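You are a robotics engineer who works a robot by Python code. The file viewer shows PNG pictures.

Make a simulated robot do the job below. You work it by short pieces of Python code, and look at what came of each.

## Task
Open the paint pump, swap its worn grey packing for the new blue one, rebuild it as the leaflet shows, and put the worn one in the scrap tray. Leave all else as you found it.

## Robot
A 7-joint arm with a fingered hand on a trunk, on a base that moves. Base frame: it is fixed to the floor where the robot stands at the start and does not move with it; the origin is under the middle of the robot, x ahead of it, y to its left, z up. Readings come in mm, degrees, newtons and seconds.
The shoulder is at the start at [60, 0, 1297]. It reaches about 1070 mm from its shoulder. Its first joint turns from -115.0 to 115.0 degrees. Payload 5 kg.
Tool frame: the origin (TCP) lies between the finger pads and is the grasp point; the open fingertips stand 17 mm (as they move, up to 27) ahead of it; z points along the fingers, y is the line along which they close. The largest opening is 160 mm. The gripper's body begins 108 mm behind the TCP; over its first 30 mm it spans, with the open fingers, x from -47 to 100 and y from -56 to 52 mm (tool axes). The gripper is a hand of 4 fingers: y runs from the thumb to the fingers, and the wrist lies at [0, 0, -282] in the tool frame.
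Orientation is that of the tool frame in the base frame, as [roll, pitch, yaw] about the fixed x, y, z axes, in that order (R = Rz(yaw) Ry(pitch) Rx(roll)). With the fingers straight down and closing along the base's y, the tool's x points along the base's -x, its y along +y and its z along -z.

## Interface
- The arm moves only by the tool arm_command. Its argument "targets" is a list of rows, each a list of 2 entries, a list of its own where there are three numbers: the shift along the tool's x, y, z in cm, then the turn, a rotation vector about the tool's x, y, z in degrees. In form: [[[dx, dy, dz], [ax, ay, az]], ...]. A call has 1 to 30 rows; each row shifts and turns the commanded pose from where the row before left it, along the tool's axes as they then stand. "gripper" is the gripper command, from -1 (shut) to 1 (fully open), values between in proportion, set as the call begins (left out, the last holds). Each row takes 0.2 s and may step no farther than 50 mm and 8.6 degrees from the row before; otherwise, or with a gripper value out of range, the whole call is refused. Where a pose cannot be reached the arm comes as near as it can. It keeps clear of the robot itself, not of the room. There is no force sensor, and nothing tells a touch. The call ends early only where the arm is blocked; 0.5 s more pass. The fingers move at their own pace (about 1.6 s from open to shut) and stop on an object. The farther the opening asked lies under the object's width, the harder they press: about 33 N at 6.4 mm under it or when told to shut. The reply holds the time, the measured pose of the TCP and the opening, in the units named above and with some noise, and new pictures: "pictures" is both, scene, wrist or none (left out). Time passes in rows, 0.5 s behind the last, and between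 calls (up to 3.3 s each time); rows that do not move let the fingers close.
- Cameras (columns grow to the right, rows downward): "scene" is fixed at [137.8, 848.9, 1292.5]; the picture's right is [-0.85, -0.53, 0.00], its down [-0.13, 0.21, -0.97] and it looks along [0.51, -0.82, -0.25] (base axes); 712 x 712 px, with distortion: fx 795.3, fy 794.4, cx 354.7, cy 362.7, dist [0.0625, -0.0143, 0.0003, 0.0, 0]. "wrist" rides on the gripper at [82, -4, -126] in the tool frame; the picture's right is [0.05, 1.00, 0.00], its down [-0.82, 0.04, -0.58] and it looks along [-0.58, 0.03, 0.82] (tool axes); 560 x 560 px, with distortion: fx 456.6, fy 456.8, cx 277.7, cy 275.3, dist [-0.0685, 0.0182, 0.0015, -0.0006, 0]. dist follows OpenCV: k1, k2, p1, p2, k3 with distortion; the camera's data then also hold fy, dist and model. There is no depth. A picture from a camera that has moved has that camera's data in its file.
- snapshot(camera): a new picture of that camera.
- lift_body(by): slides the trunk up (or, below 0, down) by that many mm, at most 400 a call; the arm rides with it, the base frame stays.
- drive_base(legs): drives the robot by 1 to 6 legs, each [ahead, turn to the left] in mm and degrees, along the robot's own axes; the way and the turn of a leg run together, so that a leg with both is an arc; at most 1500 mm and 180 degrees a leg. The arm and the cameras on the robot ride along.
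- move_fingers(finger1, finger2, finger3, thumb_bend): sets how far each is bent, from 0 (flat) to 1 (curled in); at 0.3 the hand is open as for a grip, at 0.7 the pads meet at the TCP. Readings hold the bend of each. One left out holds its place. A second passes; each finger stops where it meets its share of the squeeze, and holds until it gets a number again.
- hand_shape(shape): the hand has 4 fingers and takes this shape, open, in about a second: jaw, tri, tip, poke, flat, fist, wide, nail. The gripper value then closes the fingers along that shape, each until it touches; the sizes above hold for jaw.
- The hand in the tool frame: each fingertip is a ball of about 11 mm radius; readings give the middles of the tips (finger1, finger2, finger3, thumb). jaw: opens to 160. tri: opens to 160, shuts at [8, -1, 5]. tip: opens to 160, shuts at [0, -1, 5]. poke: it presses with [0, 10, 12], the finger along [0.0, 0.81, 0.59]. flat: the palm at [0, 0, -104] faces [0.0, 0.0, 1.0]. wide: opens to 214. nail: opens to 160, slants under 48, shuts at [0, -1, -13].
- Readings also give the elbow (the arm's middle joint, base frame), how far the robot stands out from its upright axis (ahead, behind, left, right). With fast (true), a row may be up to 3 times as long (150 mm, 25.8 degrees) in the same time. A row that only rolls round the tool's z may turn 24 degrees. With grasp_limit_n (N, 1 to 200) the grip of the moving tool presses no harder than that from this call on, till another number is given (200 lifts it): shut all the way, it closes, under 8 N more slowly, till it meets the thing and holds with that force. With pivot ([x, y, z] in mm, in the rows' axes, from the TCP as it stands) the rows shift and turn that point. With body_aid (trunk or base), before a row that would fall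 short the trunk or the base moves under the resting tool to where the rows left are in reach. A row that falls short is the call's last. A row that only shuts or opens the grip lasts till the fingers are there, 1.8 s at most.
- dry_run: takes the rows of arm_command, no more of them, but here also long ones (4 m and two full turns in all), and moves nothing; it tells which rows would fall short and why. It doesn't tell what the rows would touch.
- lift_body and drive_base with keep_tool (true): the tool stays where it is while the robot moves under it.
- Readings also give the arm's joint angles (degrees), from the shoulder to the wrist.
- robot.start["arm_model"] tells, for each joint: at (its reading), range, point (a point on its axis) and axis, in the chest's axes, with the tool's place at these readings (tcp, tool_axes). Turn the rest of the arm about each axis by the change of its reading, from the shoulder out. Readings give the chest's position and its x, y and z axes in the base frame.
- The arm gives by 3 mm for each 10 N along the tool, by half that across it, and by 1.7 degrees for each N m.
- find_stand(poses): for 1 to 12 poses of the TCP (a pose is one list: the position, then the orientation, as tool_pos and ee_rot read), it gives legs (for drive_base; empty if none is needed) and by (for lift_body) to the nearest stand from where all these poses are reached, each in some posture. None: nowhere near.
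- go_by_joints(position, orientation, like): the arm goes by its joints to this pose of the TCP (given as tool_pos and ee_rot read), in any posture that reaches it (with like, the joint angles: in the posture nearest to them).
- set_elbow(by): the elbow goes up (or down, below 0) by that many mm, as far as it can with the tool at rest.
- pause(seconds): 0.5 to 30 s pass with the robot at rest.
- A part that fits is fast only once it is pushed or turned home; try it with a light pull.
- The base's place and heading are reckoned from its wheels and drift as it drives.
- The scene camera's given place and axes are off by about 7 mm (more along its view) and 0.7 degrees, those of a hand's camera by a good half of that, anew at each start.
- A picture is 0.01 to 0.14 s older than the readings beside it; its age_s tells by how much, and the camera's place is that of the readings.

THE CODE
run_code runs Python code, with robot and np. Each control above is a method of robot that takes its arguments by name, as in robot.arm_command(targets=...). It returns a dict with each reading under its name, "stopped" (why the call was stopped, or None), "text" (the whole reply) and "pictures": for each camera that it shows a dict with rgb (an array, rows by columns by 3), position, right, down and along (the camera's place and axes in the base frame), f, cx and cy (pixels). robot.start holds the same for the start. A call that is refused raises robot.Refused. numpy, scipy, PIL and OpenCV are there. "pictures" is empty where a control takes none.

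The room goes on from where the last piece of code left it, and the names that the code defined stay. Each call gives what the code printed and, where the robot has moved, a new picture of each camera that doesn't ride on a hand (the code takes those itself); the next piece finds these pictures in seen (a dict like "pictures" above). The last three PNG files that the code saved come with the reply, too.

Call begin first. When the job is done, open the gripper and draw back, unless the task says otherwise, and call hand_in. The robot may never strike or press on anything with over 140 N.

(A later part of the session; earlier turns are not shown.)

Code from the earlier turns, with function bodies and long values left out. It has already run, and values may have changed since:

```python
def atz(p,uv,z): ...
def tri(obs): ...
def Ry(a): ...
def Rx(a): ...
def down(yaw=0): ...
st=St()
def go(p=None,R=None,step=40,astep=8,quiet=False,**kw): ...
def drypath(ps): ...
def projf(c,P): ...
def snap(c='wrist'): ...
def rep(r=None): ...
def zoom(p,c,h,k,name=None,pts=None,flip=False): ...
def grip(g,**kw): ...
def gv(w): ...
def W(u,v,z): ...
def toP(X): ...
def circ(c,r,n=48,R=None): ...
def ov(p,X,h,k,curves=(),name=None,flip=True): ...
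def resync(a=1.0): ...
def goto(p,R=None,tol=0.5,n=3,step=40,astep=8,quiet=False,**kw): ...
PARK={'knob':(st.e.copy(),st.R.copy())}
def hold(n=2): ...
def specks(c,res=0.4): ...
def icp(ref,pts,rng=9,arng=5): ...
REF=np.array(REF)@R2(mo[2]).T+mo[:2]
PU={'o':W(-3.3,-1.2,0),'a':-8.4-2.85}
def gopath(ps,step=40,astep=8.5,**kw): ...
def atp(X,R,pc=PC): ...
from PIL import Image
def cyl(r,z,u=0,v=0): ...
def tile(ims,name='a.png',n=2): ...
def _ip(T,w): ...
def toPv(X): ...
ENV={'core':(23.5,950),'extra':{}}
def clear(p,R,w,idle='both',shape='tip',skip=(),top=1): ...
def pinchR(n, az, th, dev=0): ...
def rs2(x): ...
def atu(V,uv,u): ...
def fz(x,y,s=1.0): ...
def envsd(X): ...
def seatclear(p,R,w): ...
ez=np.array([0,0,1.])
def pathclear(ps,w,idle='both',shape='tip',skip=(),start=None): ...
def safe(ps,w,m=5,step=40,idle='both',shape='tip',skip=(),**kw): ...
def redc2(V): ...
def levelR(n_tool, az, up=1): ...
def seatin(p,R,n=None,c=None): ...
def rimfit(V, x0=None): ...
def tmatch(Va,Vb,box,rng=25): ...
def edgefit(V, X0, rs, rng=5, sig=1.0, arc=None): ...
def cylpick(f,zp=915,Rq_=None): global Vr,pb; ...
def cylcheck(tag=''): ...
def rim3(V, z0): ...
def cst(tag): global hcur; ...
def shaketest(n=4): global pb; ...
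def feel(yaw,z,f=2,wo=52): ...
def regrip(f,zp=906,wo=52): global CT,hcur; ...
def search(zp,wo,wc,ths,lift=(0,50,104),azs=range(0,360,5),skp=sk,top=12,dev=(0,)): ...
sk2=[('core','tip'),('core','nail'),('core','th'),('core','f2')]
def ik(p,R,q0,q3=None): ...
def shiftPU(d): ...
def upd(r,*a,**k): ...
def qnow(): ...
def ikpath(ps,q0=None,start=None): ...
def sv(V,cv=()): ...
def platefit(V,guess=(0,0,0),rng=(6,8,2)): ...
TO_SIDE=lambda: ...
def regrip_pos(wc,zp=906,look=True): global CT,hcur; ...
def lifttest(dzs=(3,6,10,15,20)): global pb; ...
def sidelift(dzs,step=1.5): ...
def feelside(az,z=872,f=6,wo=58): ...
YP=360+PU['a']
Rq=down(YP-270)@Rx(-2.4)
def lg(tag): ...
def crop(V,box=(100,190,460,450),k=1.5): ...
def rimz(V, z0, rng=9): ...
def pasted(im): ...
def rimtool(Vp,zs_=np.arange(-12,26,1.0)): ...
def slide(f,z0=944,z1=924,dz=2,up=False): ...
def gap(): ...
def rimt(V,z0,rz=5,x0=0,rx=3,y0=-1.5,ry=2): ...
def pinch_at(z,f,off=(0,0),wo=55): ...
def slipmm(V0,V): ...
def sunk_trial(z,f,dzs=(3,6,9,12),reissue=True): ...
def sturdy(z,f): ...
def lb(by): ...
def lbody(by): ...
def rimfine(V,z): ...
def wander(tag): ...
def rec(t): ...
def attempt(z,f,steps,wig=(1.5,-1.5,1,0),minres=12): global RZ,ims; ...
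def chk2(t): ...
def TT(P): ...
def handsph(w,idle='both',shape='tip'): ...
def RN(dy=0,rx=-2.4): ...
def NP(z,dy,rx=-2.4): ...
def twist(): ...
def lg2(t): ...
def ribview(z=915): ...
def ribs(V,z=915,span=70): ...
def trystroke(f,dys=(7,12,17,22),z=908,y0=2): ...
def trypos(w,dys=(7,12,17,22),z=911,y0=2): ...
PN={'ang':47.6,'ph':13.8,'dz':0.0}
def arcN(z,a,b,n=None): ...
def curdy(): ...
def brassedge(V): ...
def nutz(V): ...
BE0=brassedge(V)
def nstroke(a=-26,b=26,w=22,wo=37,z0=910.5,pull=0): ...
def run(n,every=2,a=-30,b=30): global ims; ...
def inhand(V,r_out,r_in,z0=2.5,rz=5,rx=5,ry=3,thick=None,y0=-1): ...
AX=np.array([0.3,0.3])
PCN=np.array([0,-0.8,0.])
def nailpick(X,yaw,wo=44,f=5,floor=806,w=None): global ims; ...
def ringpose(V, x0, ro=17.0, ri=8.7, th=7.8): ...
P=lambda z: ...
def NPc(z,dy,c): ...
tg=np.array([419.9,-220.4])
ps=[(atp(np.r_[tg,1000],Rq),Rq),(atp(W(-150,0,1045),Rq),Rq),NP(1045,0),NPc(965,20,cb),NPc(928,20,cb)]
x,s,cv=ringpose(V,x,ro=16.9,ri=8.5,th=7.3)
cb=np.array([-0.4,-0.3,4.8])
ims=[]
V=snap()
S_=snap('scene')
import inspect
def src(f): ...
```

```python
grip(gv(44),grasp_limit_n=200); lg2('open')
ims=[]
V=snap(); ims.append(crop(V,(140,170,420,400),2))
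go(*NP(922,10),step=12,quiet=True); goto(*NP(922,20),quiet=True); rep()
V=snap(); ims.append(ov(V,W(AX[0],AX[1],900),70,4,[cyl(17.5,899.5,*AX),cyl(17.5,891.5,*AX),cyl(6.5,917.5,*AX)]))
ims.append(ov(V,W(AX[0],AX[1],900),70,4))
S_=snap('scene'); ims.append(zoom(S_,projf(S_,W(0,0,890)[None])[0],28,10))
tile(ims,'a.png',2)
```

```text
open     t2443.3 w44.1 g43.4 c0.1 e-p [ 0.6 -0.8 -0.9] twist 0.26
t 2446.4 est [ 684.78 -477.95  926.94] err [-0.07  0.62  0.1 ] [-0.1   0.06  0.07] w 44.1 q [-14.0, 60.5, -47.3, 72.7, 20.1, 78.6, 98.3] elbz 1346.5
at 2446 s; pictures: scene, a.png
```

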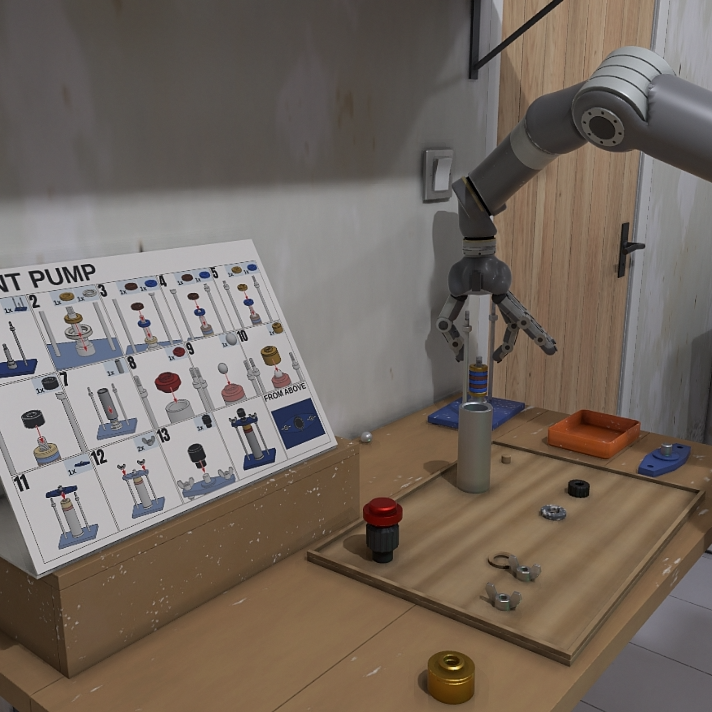

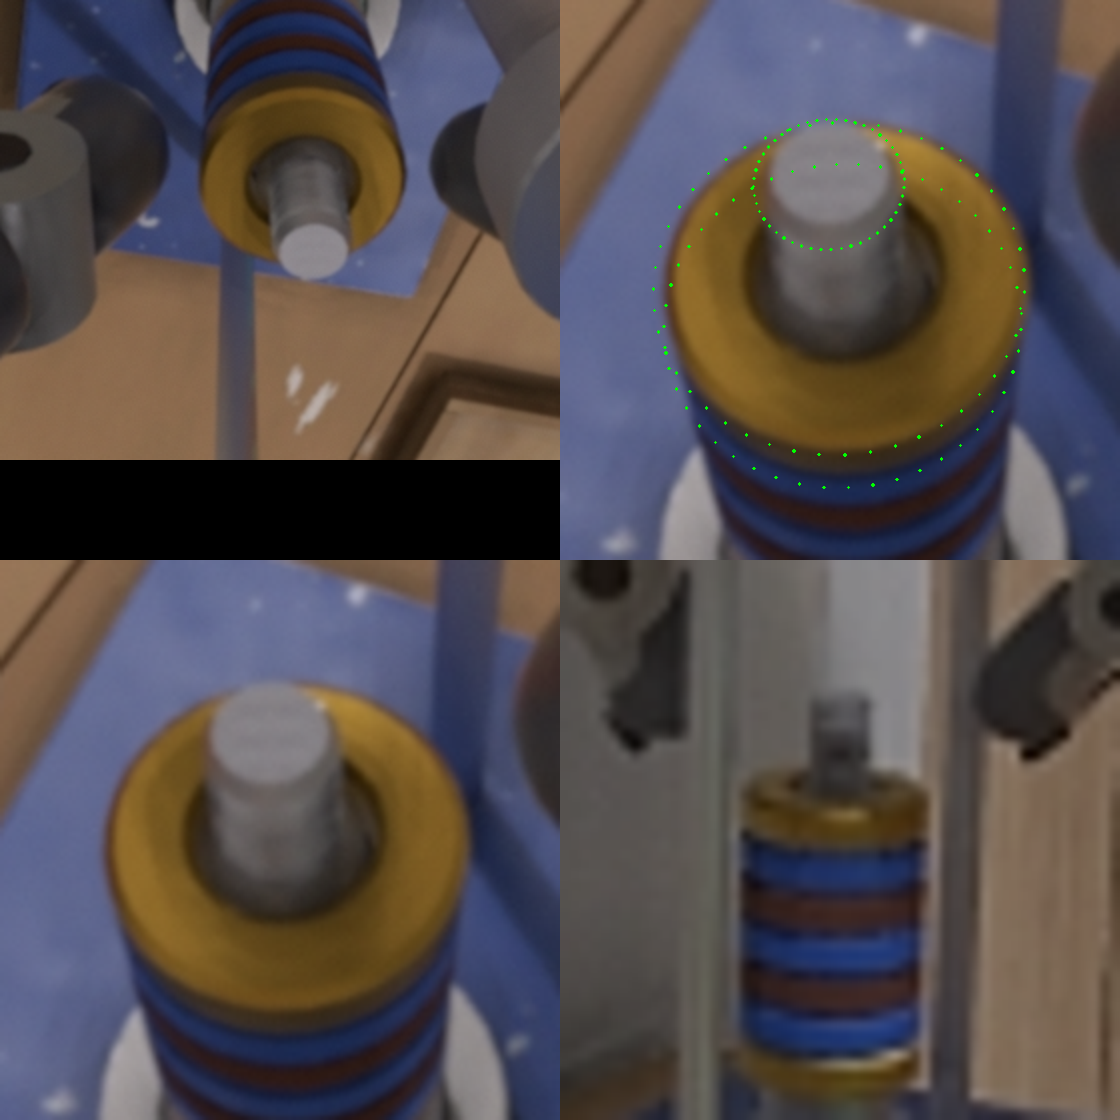

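```python
Xn=PARK['pnut']
safe([NP(960,20),NP(1045,0),(atp(W(-150,0,1045),Rq),Rq),(atp([Xn[0],Xn[1],1000],Rq),Rq)],44,m=3)
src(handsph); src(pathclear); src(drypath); print(sk2)
upd(robot.hand_shape(shape='nail')); grip(gv(44),grasp_limit_n=200); print(st.last['fingertips'])
R=down(87.3)
ps=[(atp([Xn[0],Xn[1],845],R,PCN),R)]
print(pathclear(ps,44,'both','nail',()), drypath(ps))
```

```text
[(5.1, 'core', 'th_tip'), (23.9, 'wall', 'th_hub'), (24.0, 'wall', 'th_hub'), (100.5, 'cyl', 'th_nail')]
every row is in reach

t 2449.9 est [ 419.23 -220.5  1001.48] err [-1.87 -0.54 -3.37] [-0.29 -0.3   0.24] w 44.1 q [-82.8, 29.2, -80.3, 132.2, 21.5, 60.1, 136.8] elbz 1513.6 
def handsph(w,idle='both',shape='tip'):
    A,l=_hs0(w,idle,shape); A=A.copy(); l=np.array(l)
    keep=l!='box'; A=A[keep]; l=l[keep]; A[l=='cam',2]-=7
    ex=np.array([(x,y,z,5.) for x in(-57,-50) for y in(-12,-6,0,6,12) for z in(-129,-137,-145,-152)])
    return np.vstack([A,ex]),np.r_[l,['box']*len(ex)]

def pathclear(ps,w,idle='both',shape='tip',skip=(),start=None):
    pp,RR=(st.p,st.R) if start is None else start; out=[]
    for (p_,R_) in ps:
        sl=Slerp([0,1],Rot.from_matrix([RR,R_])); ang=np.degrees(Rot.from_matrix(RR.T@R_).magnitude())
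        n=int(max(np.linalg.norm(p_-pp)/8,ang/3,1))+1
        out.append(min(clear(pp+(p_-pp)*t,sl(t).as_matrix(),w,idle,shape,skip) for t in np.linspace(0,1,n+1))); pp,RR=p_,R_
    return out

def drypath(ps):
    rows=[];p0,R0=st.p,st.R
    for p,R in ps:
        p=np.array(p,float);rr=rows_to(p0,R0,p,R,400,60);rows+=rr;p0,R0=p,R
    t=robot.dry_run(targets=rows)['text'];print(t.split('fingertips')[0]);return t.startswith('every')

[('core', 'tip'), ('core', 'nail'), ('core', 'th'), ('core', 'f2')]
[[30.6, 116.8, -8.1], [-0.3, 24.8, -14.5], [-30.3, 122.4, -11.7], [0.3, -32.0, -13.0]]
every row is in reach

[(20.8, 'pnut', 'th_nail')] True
at 2454 s; pictures: scene
```

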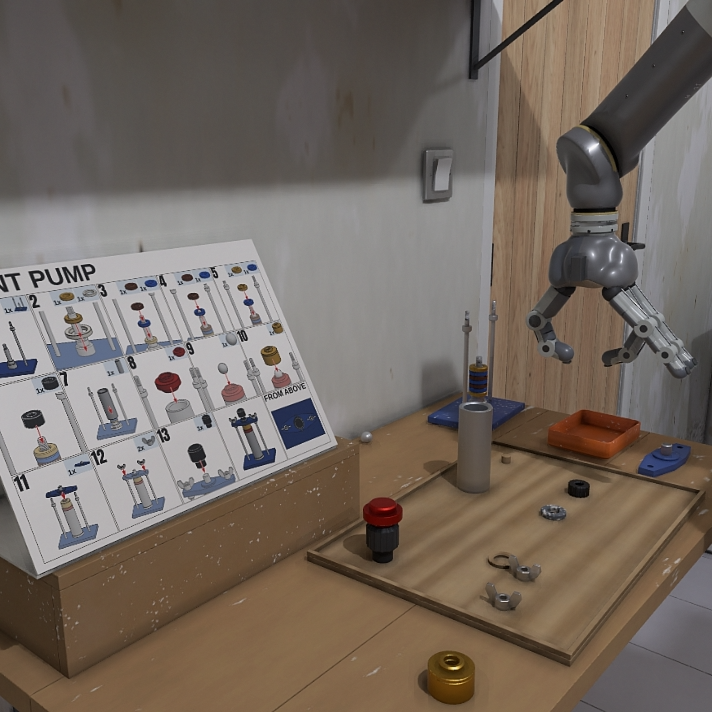

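```python
go(*ps[0],quiet=True); goto(*ps[0],quiet=True); rep()
V=snap(); Xf,sc_=edgefit(V,Xn,[(14.6,0),(6.8,0)],rng=6); print(Xf,sc_)
ims=[Image.fromarray(V['rgb']),ov(V,Xf,70,4,[circ(Xf,14.7),circ(Xf,6.8),circ(Xf-ez*16,14.7)],flip=False)]
tile(ims,'a.png',2)
```

```text
t 2455.9 est [ 421.76 -220.08  844.78] err [ 0.46 -0.11 -0.22] [-0.02 -0.2   0.36] w 41.9 q [-58.6, 43.1, -49.8, 135.3, 59.2, 39.3, 118.0] elbz 1442.8 
[ 420.5 -219.7  822. ] 9.469567
at 2456 s; pictures: scene, a.png
```

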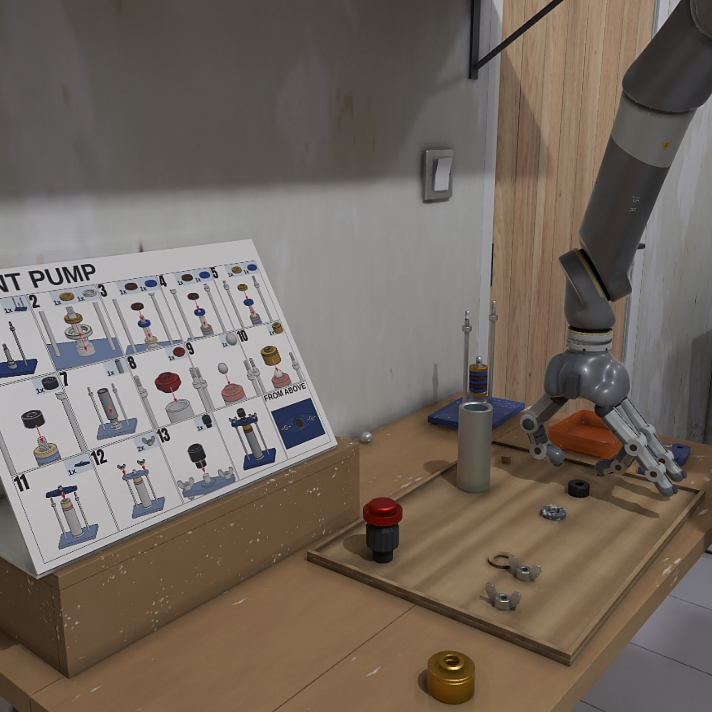

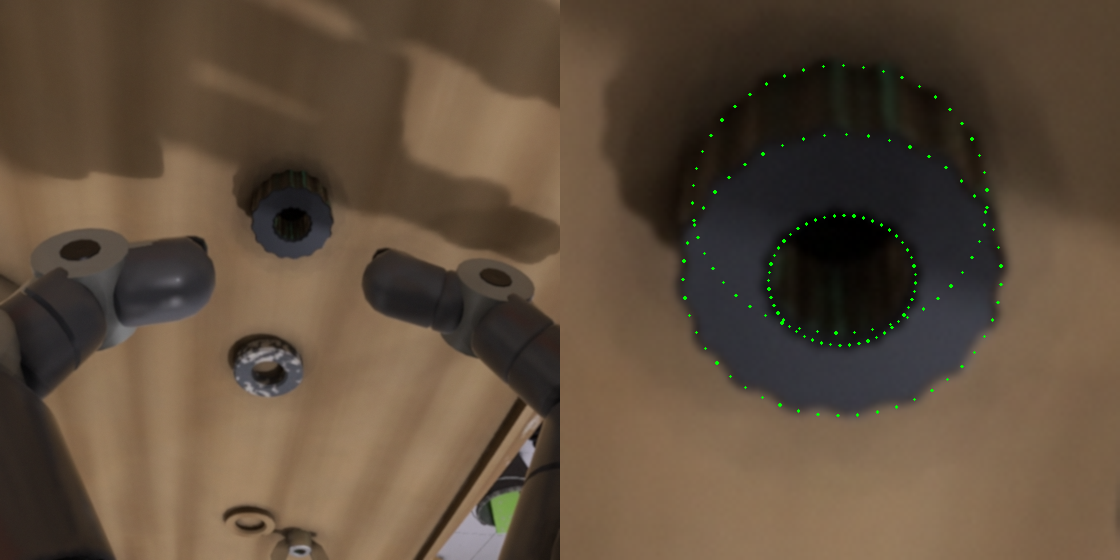

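```python
print(st.last['fingertips'])
PARK['pnut']=Xf.copy(); ims=[]
nailpick(Xf,87.3,wo=44,f=7)
tile(ims,'a.png',2); print(st.e)
```

```text
[[29.8, 122.7, -13.4], [0.1, 32.1, -11.4], [-29.8, 124.6, -15.1], [0.2, -34.9, -13.4]]
trunk z 1179.9 -> 1178.5
z811.0   t2459.0 w41.9 g45.0 c-0.4 e-p [ 0.1 -0.6 -0.6] twist 0.40
z808.5   t2459.7 w41.9 g45.0 c-0.4 e-p [-0.2 -0.8 -0.8] twist 0.37
z806.5   t2460.3 w41.9 g45.0 c-0.4 e-p [ 0.2  0.7 -1.2] twist 0.33
z805.0   t2460.8 w42.4 g45.0 c-0.4 e-p [-0.3 -0.2 -1.7] twist 0.29
[ 419.87 -219.4   806.68] [[29.8, 122.7, -13.4], [0.1, 32.1, -11.4], [-29.8, 124.6, -15.1], [0.2, -34.9, -13.4]]
shut     t2461.7 w28.9 g27.6 c-1.4 e-p [-0.  -0.  -1.2] twist 0.33
[[29.8, 122.7, -13.4], [0.9, 22.4, -12.0], [-29.8, 124.6, -15.1], [0.3, -27.2, -14.1]]
up       t2462.6 w24.7 g26.8 c-0.9 e-p [-1.1  0.3 -0.6] twist 0.31
[[30.0, 109.2, -1.9], [-0.5, 22.5, -12.6], [-29.8, 108.7, -4.1], [0.4, -26.3, -14.2]]
[ 419.48 -218.54  815.64]
at 2463 s; pictures: scene, a.png
```

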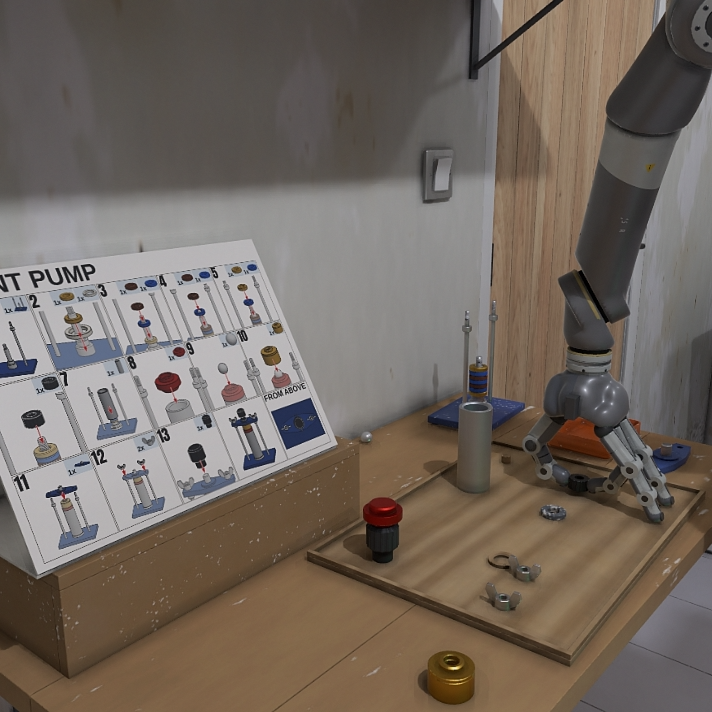

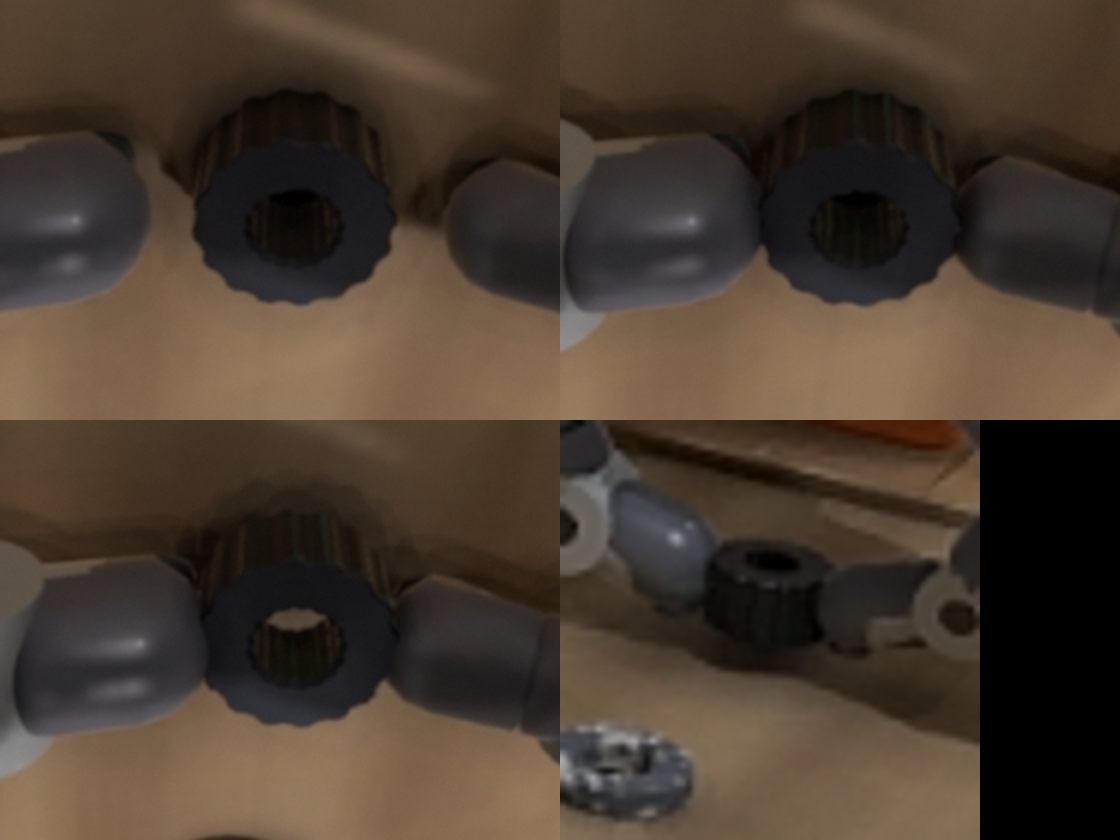

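```python
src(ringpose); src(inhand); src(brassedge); print(BE0)
go(st.p+ez*40,R,step=10,quiet=True); lg2('up'); print(st.last['fingertips'])
V=snap(); crop(V,(200,190,360,350),6).save('a.png')
```

```text
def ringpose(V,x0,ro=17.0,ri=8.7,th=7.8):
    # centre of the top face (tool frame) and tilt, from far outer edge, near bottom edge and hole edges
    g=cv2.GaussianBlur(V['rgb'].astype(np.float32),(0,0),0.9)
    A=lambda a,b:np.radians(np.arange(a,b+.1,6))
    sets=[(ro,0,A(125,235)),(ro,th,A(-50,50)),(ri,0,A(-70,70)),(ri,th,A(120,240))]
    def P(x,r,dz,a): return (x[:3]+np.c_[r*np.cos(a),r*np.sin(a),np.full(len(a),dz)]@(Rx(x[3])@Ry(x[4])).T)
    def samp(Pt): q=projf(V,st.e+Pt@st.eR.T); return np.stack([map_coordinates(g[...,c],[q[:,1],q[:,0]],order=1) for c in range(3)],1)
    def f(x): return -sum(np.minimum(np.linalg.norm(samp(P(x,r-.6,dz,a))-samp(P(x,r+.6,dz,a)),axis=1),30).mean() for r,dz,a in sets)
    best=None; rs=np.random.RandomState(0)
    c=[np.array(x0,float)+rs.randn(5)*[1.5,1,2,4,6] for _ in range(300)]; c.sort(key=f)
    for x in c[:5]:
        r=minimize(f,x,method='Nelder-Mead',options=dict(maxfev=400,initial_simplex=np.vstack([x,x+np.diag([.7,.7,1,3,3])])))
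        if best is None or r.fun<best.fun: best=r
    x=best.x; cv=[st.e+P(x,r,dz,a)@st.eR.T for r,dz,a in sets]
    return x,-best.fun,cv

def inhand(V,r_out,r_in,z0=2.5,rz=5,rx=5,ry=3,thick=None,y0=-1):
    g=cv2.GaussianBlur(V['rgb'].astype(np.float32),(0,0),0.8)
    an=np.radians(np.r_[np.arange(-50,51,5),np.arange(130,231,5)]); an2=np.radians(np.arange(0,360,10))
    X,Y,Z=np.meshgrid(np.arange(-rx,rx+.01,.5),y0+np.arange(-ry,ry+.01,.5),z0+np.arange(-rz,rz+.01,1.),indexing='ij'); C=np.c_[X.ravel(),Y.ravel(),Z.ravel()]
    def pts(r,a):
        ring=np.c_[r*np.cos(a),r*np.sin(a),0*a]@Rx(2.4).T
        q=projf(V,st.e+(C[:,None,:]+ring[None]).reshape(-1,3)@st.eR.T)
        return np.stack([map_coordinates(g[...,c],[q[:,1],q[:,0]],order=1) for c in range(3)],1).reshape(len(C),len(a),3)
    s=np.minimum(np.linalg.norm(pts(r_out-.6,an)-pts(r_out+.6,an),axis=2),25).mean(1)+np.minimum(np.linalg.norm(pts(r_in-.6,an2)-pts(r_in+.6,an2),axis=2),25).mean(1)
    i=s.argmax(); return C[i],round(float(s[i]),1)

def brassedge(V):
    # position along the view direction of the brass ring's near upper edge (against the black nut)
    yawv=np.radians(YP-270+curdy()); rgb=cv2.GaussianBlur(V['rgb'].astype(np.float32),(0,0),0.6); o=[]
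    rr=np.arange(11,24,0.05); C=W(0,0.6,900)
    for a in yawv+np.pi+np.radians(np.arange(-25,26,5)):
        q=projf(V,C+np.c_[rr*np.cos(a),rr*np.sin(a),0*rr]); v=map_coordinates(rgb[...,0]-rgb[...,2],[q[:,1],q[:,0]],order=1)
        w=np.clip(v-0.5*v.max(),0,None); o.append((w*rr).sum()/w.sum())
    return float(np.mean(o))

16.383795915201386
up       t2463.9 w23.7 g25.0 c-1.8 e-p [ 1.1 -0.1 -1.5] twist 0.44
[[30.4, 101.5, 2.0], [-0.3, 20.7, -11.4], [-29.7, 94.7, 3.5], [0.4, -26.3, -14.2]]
at 2464 s; pictures: scene, a.png
```

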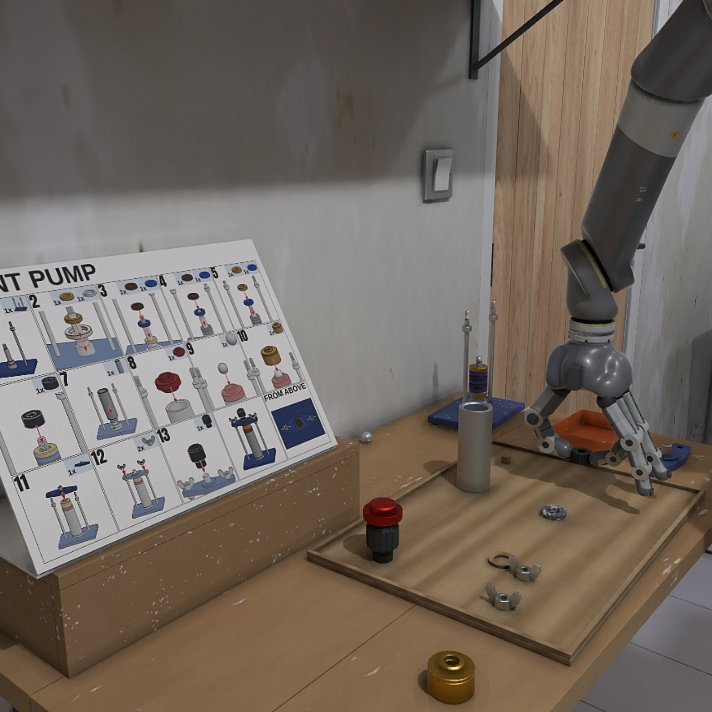

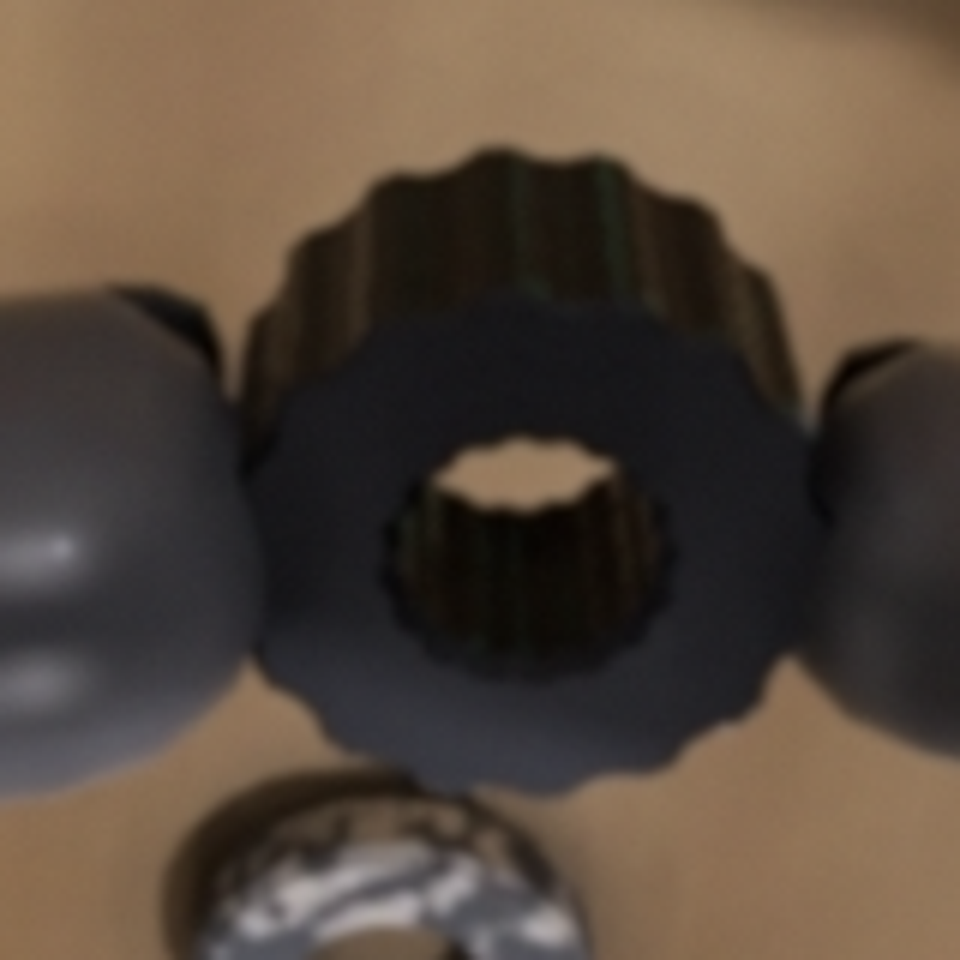

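```python
x,s,cv=ringpose(V,[0,-1.5,-14,0,0],ro=14.6,ri=6.8,th=15.5); print(x,s)
ims=[ov(V,st.e+st.eR@x[:3],60,4,cv,flip=False)]
for i in range(2):
    hold(5); lg2('hold'); print(st.last['fingertips'])
    V=snap(); x,s,cv=ringpose(V,x,ro=14.6,ri=6.8,th=15.5); print(x,s)
    ims.append(ov(V,st.e+st.eR@x[:3],60,4,cv,flip=False))
S_=snap('scene'); ims.append(zoom(S_,projf(S_,(st.e+ez*8)[None])[0],30,8))
tile(ims,'a.png',2)
```

```text
[  1.24  -0.96 -15.64   0.19  -6.88] 111.28092193603516
hold     t2464.9 w23.7 g25.0 c-1.8 e-p [ 1.4  0.1 -1.2] twist 0.37
[[30.4, 101.5, 2.0], [-0.3, 20.7, -11.4], [-29.7, 94.7, 3.5], [0.4, -26.3, -14.2]]
[  1.38  -0.94 -15.87   0.27  -6.74] 110.78544616699219
hold     t2466.1 w23.7 g25.0 c-1.8 e-p [ 1.4  0.1 -1.2] twist 0.37
[[30.4, 101.5, 2.0], [-0.3, 20.7, -11.4], [-29.7, 94.7, 3.5], [0.4, -26.3, -14.2]]
[  0.88  -1.18 -15.14  -1.92  -6.02] 110.98165893554688
at 2466 s; pictures: scene, a.png
```

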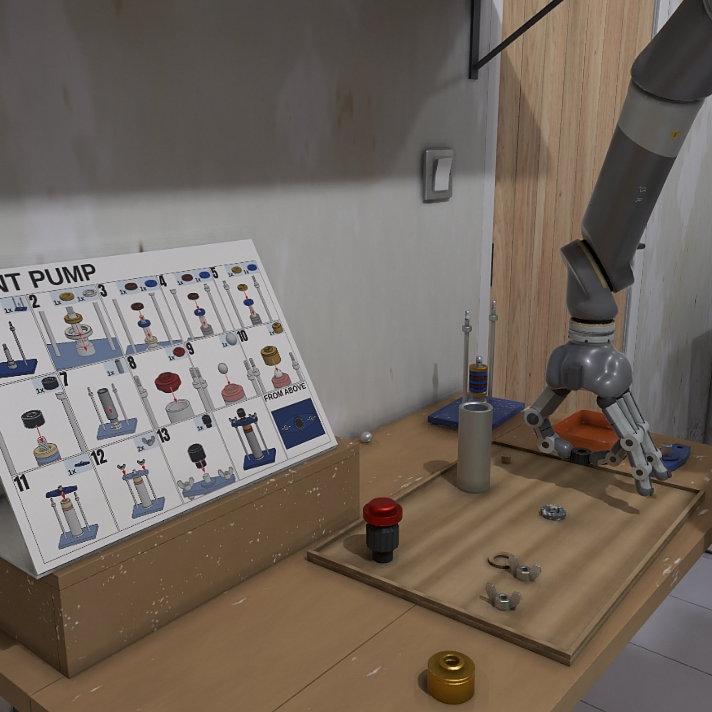

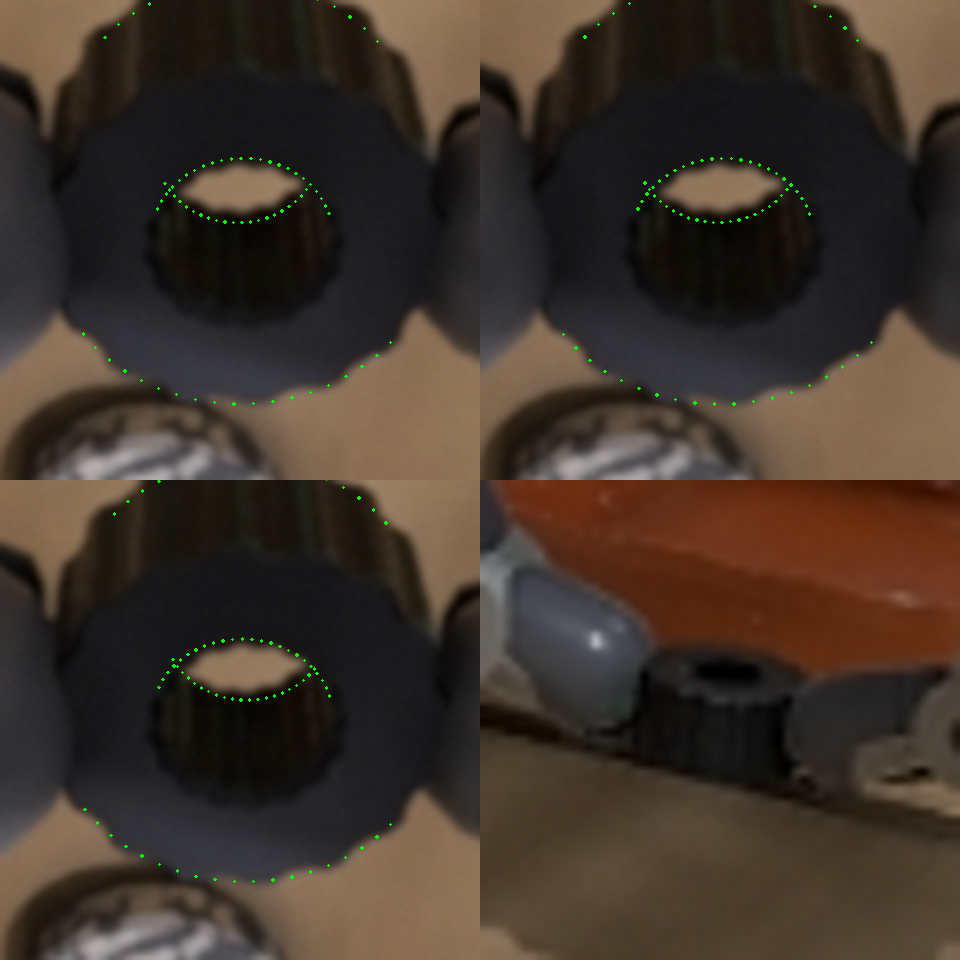

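```python
ENV['extra'].pop('pnut',None)
xn=np.array([1.2,-1.0,-15.6,0,-6.5])
def nbot(x): return x[:3]+15.5*(Rx(x[3])@Ry(x[4]))[:,2]
def NN(z,dy,x,k=1.0,off=(0,0)):
    R=down(YP-270+dy)@Ry(-x[4]*k); return atp(W(AX[0]+off[0],AX[1]+off[1],z),R,nbot(x)),R
R0=down(87.3)
ps=[(np.r_[st.p[:2],1000],R0),(W(-150,0,1045),R0),(W(0,0,1045),R0),NN(965,10,xn),NN(935,10,xn)]
safe(ps,25,m=4,step=28,shape='nail')
print([clear(*NN(z,10,xn),25,shape='nail',skip=sk2) for z in (915,907,903)])
goto(*NN(935,10,xn),quiet=True); lg2('over')
V=snap(); x,s,cv=ringpose(V,xn,ro=14.6,ri=6.8,th=15.5); print(x,s); print(icp(REF,specks(V),4,3))
ims=[Image.fromarray(V['rgb']),ov(V,W(0,0,922),90,3,cv+[cyl(17.5,899.5,*AX),cyl(5.5,917.5,*AX)],flip=False)]
tile(ims,'a.png',2)
```

```text
[(34.4, 'tray', 'idle-30_tip'), (101.8, 'cyl', 'th_hub'), (19.8, 'wall', 'th_hub'), (19.8, 'wall', 'th_hub'), (17.8, 'core', 'th_nail')]
every row is in reach

t 2472.2 est [ 686.13 -477.56  937.64] err [1.25 1.4  2.78] [-0.05 -0.18  0.04] w 24.0 q [-20.5, 59.3, -52.6, 78.8, 24.5, 71.0, 110.1] elbz 1358.7 
[(6.5, 'rodL', 'body'), (-0.1, 'rodL', 'body'), (-3.1, 'rodL', 'body')]
over     t2473.9 w24.0 g25.0 c-1.8 e-p [ 0.3 -0.4  0.4] twist -0.03
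[  2.83  -1.53 -18.08  -0.44  -6.81] 110.0744857788086
(array([-0.81, -0.08,  0.06]), 12)
at 2474 s; pictures: scene, a.png
```

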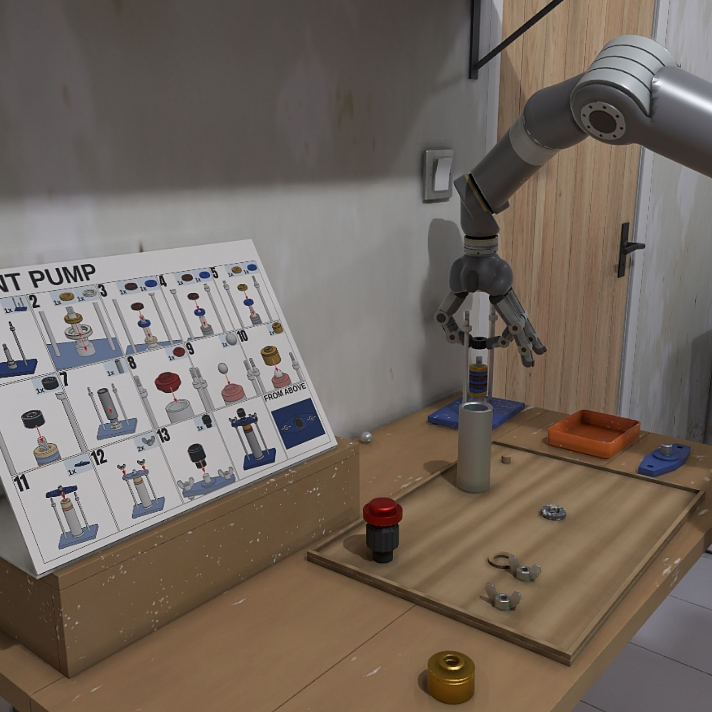

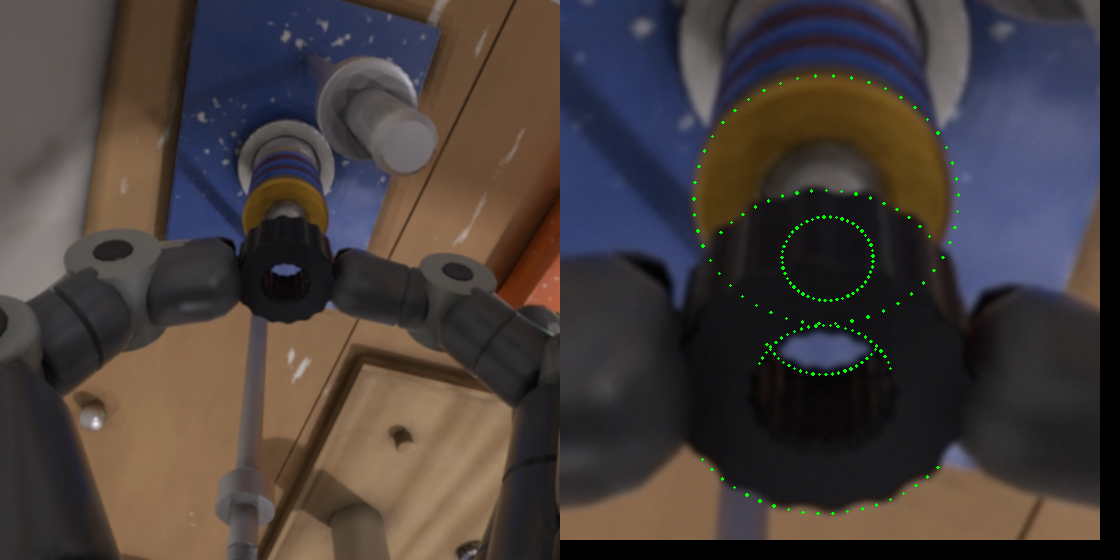

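```python
for k in (0,0.3,0.5):
    for dy in (0,10): print(k,dy,[clear(*NN(z,dy,xn,k),25,shape='nail',skip=sk2) for z in (912,907,904)])
ims=[]
goto(*NN(921,5,xn,0.3),step=8,quiet=True,tol=0.4); lg2('921')
for z in (918,915.5,913,910.5):
    go(*NN(z,5,xn,0.3),quiet=True); lg2('z%.1f'%z); V=snap(); ims.append(crop(V,(180,170,390,350),2.5))
    if (st.e-st.p)[2]>1.6: break
tile(ims,'a.png',2); print(st.last['fingertips'])
```

```text
0 0 [(14.2, 'rodR', 'body'), (10.8, 'rodR', 'body'), (9.0, 'rodR', 'body')]
0 10 [(14.4, 'rodR', 'body'), (11.1, 'rodR', 'body'), (9.2, 'rodR', 'body')]
0.3 0 [(10.9, 'rodL', 'body'), (7.3, 'rodL', 'body'), (5.4, 'rodL', 'body')]
0.3 10 [(11.6, 'rodL', 'body'), (8.1, 'rodL', 'body'), (6.2, 'rodL', 'body')]
0.5 0 [(8.5, 'rodL', 'body'), (4.8, 'rodL', 'body'), (2.7, 'rodL', 'body')]
0.5 10 [(9.3, 'rodL', 'body'), (5.7, 'rodL', 'body'), (3.6, 'rodL', 'body')]
921      t2476.2 w24.0 g25.0 c-1.8 e-p [ 0.1 -0.4  0.1] twist 0.37
z918.0   t2476.6 w24.0 g25.0 c-1.8 e-p [ 0.2 -1.2 -0.4] twist 0.39
z915.5   t2477.3 w24.0 g25.3 c-1.7 e-p [-0.6 -0.7 -0.4] twist 0.42
z913.0   t2477.7 w24.1 g25.3 c-1.7 e-p [ 0.1 -0.7 -1.7] twist 0.46
[[30.4, 101.5, 2.0], [-0.3, 21.0, -11.6], [-29.7, 94.7, 3.5], [0.4, -26.3, -14.2]]
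at 2478 s; pictures: scene, a.png
```

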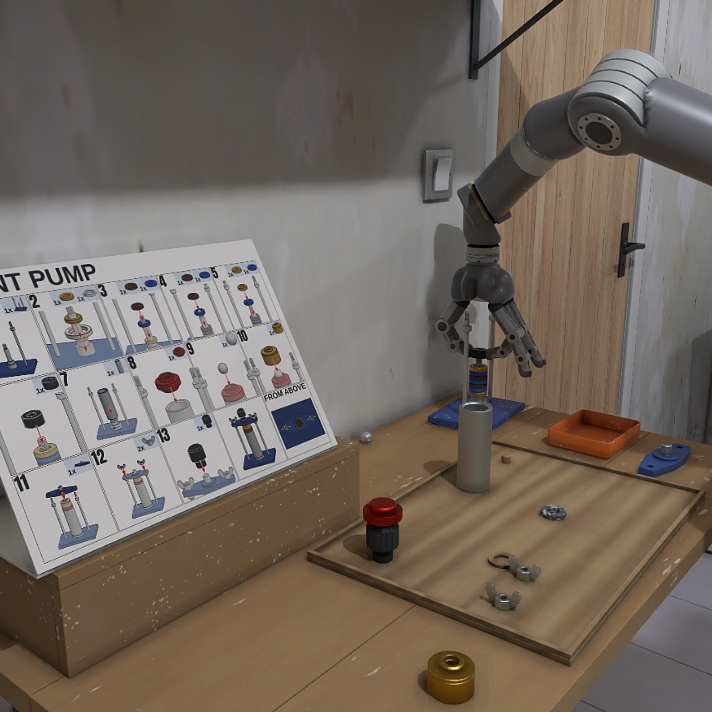

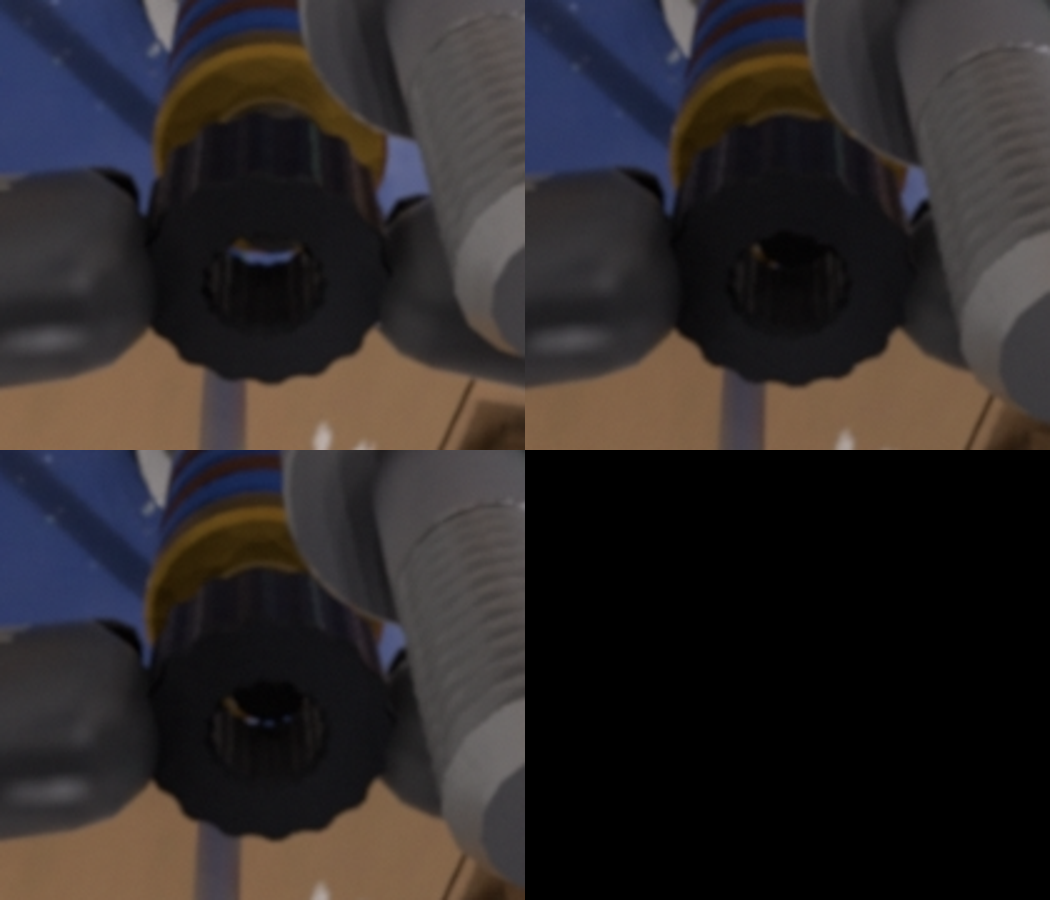

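```python
ims=[]
def offs(dx,dy_):
    d=st.R@np.array([dx,dy_,0.]); a=np.radians(PU['a']); return (d[0]*np.cos(a)+d[1]*np.sin(a),-d[0]*np.sin(a)+d[1]*np.cos(a))
for (dx,dy_) in [(1.2,0),(1.2,1.2),(0,1.2),(0,0)]:
    go(*NN(912.5,5,xn,0.3,offs(dx,dy_)),quiet=True); lg2('w%.1f,%.1f'%(dx,dy_)); print('   z',round(st.e[2],1)); ims.append(crop(snap(),(180,170,390,350),2.5))
tile(ims,'a.png',2); print(st.last['fingertips'])
```

```text
w1.2,0.0 t2478.1 w24.1 g25.3 c-1.7 e-p [-0.4 -0.5 -1.8] twist 0.43
   z 914.1
w1.2,1.2 t2478.6 w24.1 g25.3 c-1.7 e-p [-0.6 -0.8  0. ] twist 0.53
   z 912.3
w0.0,1.2 t2479.0 w24.1 g25.3 c-1.7 e-p [-0.3 -1.2 -0. ] twist 0.43
   z 912.3
w0.0,0.0 t2479.2 w24.1 g25.3 c-1.7 e-p [-0.2  0.   0. ] twist 0.43
   z 912.3
[[30.4, 101.5, 2.0], [-0.3, 21.0, -11.6], [-29.7, 94.7, 3.5], [0.4, -26.3, -14.2]]
at 2479 s; pictures: scene, a.png
```

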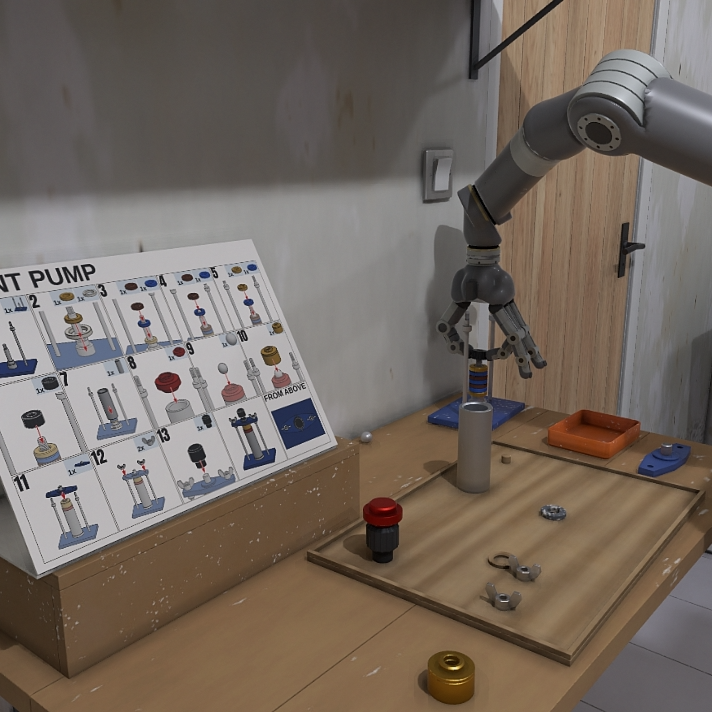

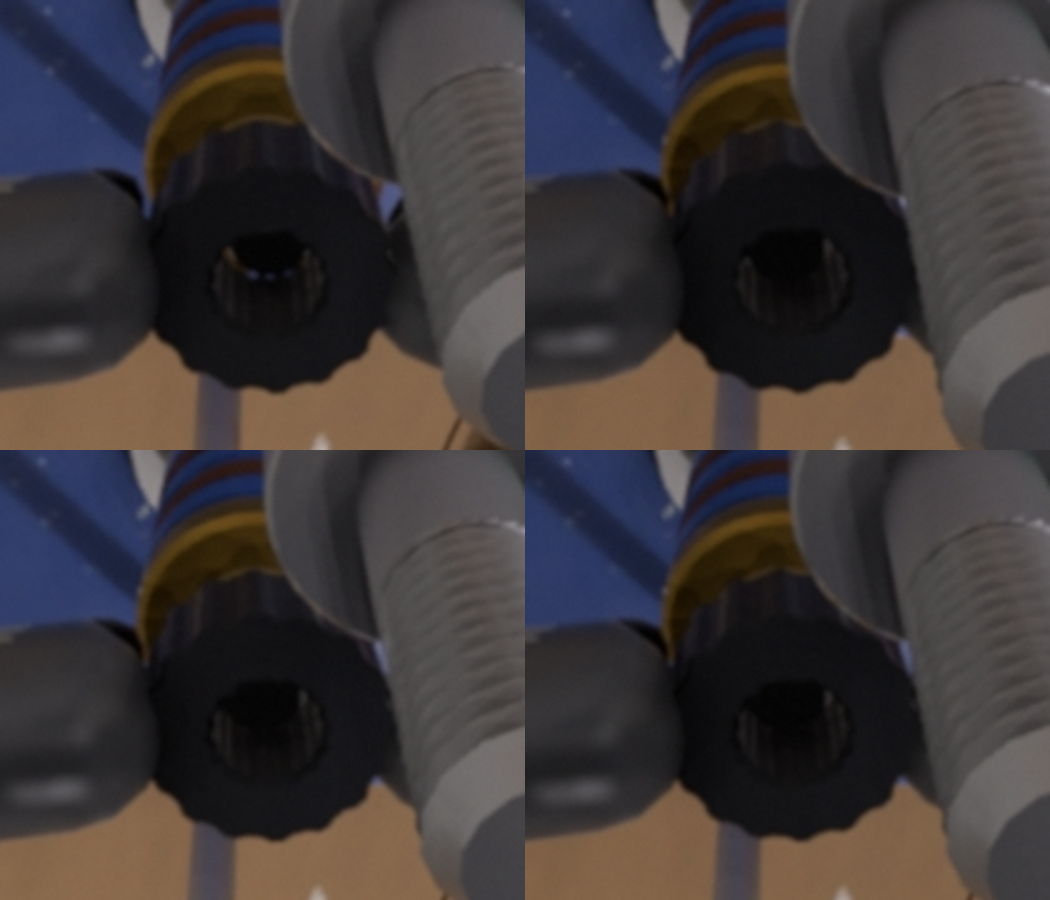

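```python
ims=[]
for z,dx in [(911,-1.2),(909,-1.2),(907,-1.2),(905.5,-1.2)]:
    go(*NN(z,5,xn,0.3,offs(dx,0.3)),quiet=True); lg2('z%.1f'%z); print('   z',round(st.e[2],1)); V=snap(); ims.append(crop(V,(180,170,390,350),2.5))
    if (st.e-st.p)[2]>2.0: break
S_=snap('scene'); ims.append(zoom(S_,projf(S_,W(0,0,905)[None])[0],25,9))
tile(ims,'a.png',3); print(st.last['fingertips'])
```

```text
z911.0   t2479.7 w24.0 g25.3 c-1.7 e-p [ 0.4  0.3 -0.1] twist 0.31
   z 911.0
z909.0   t2480.3 w24.0 g25.3 c-1.7 e-p [-0.4 -0.5 -0.3] twist 0.44
   z 909.1
z907.0   t2480.9 w24.0 g25.3 c-1.7 e-p [ 0.  -0.1 -0.1] twist 0.44
   z 906.9
z905.5   t2481.4 w23.4 g25.3 c-1.7 e-p [-0.6 -0.2  0.1] twist 0.41
   z 905.2
[[30.4, 101.5, 2.0], [-0.3, 21.0, -11.6], [-29.7, 94.7, 3.5], [0.4, -26.3, -14.2]]
at 2481 s; pictures: scene, a.png
```

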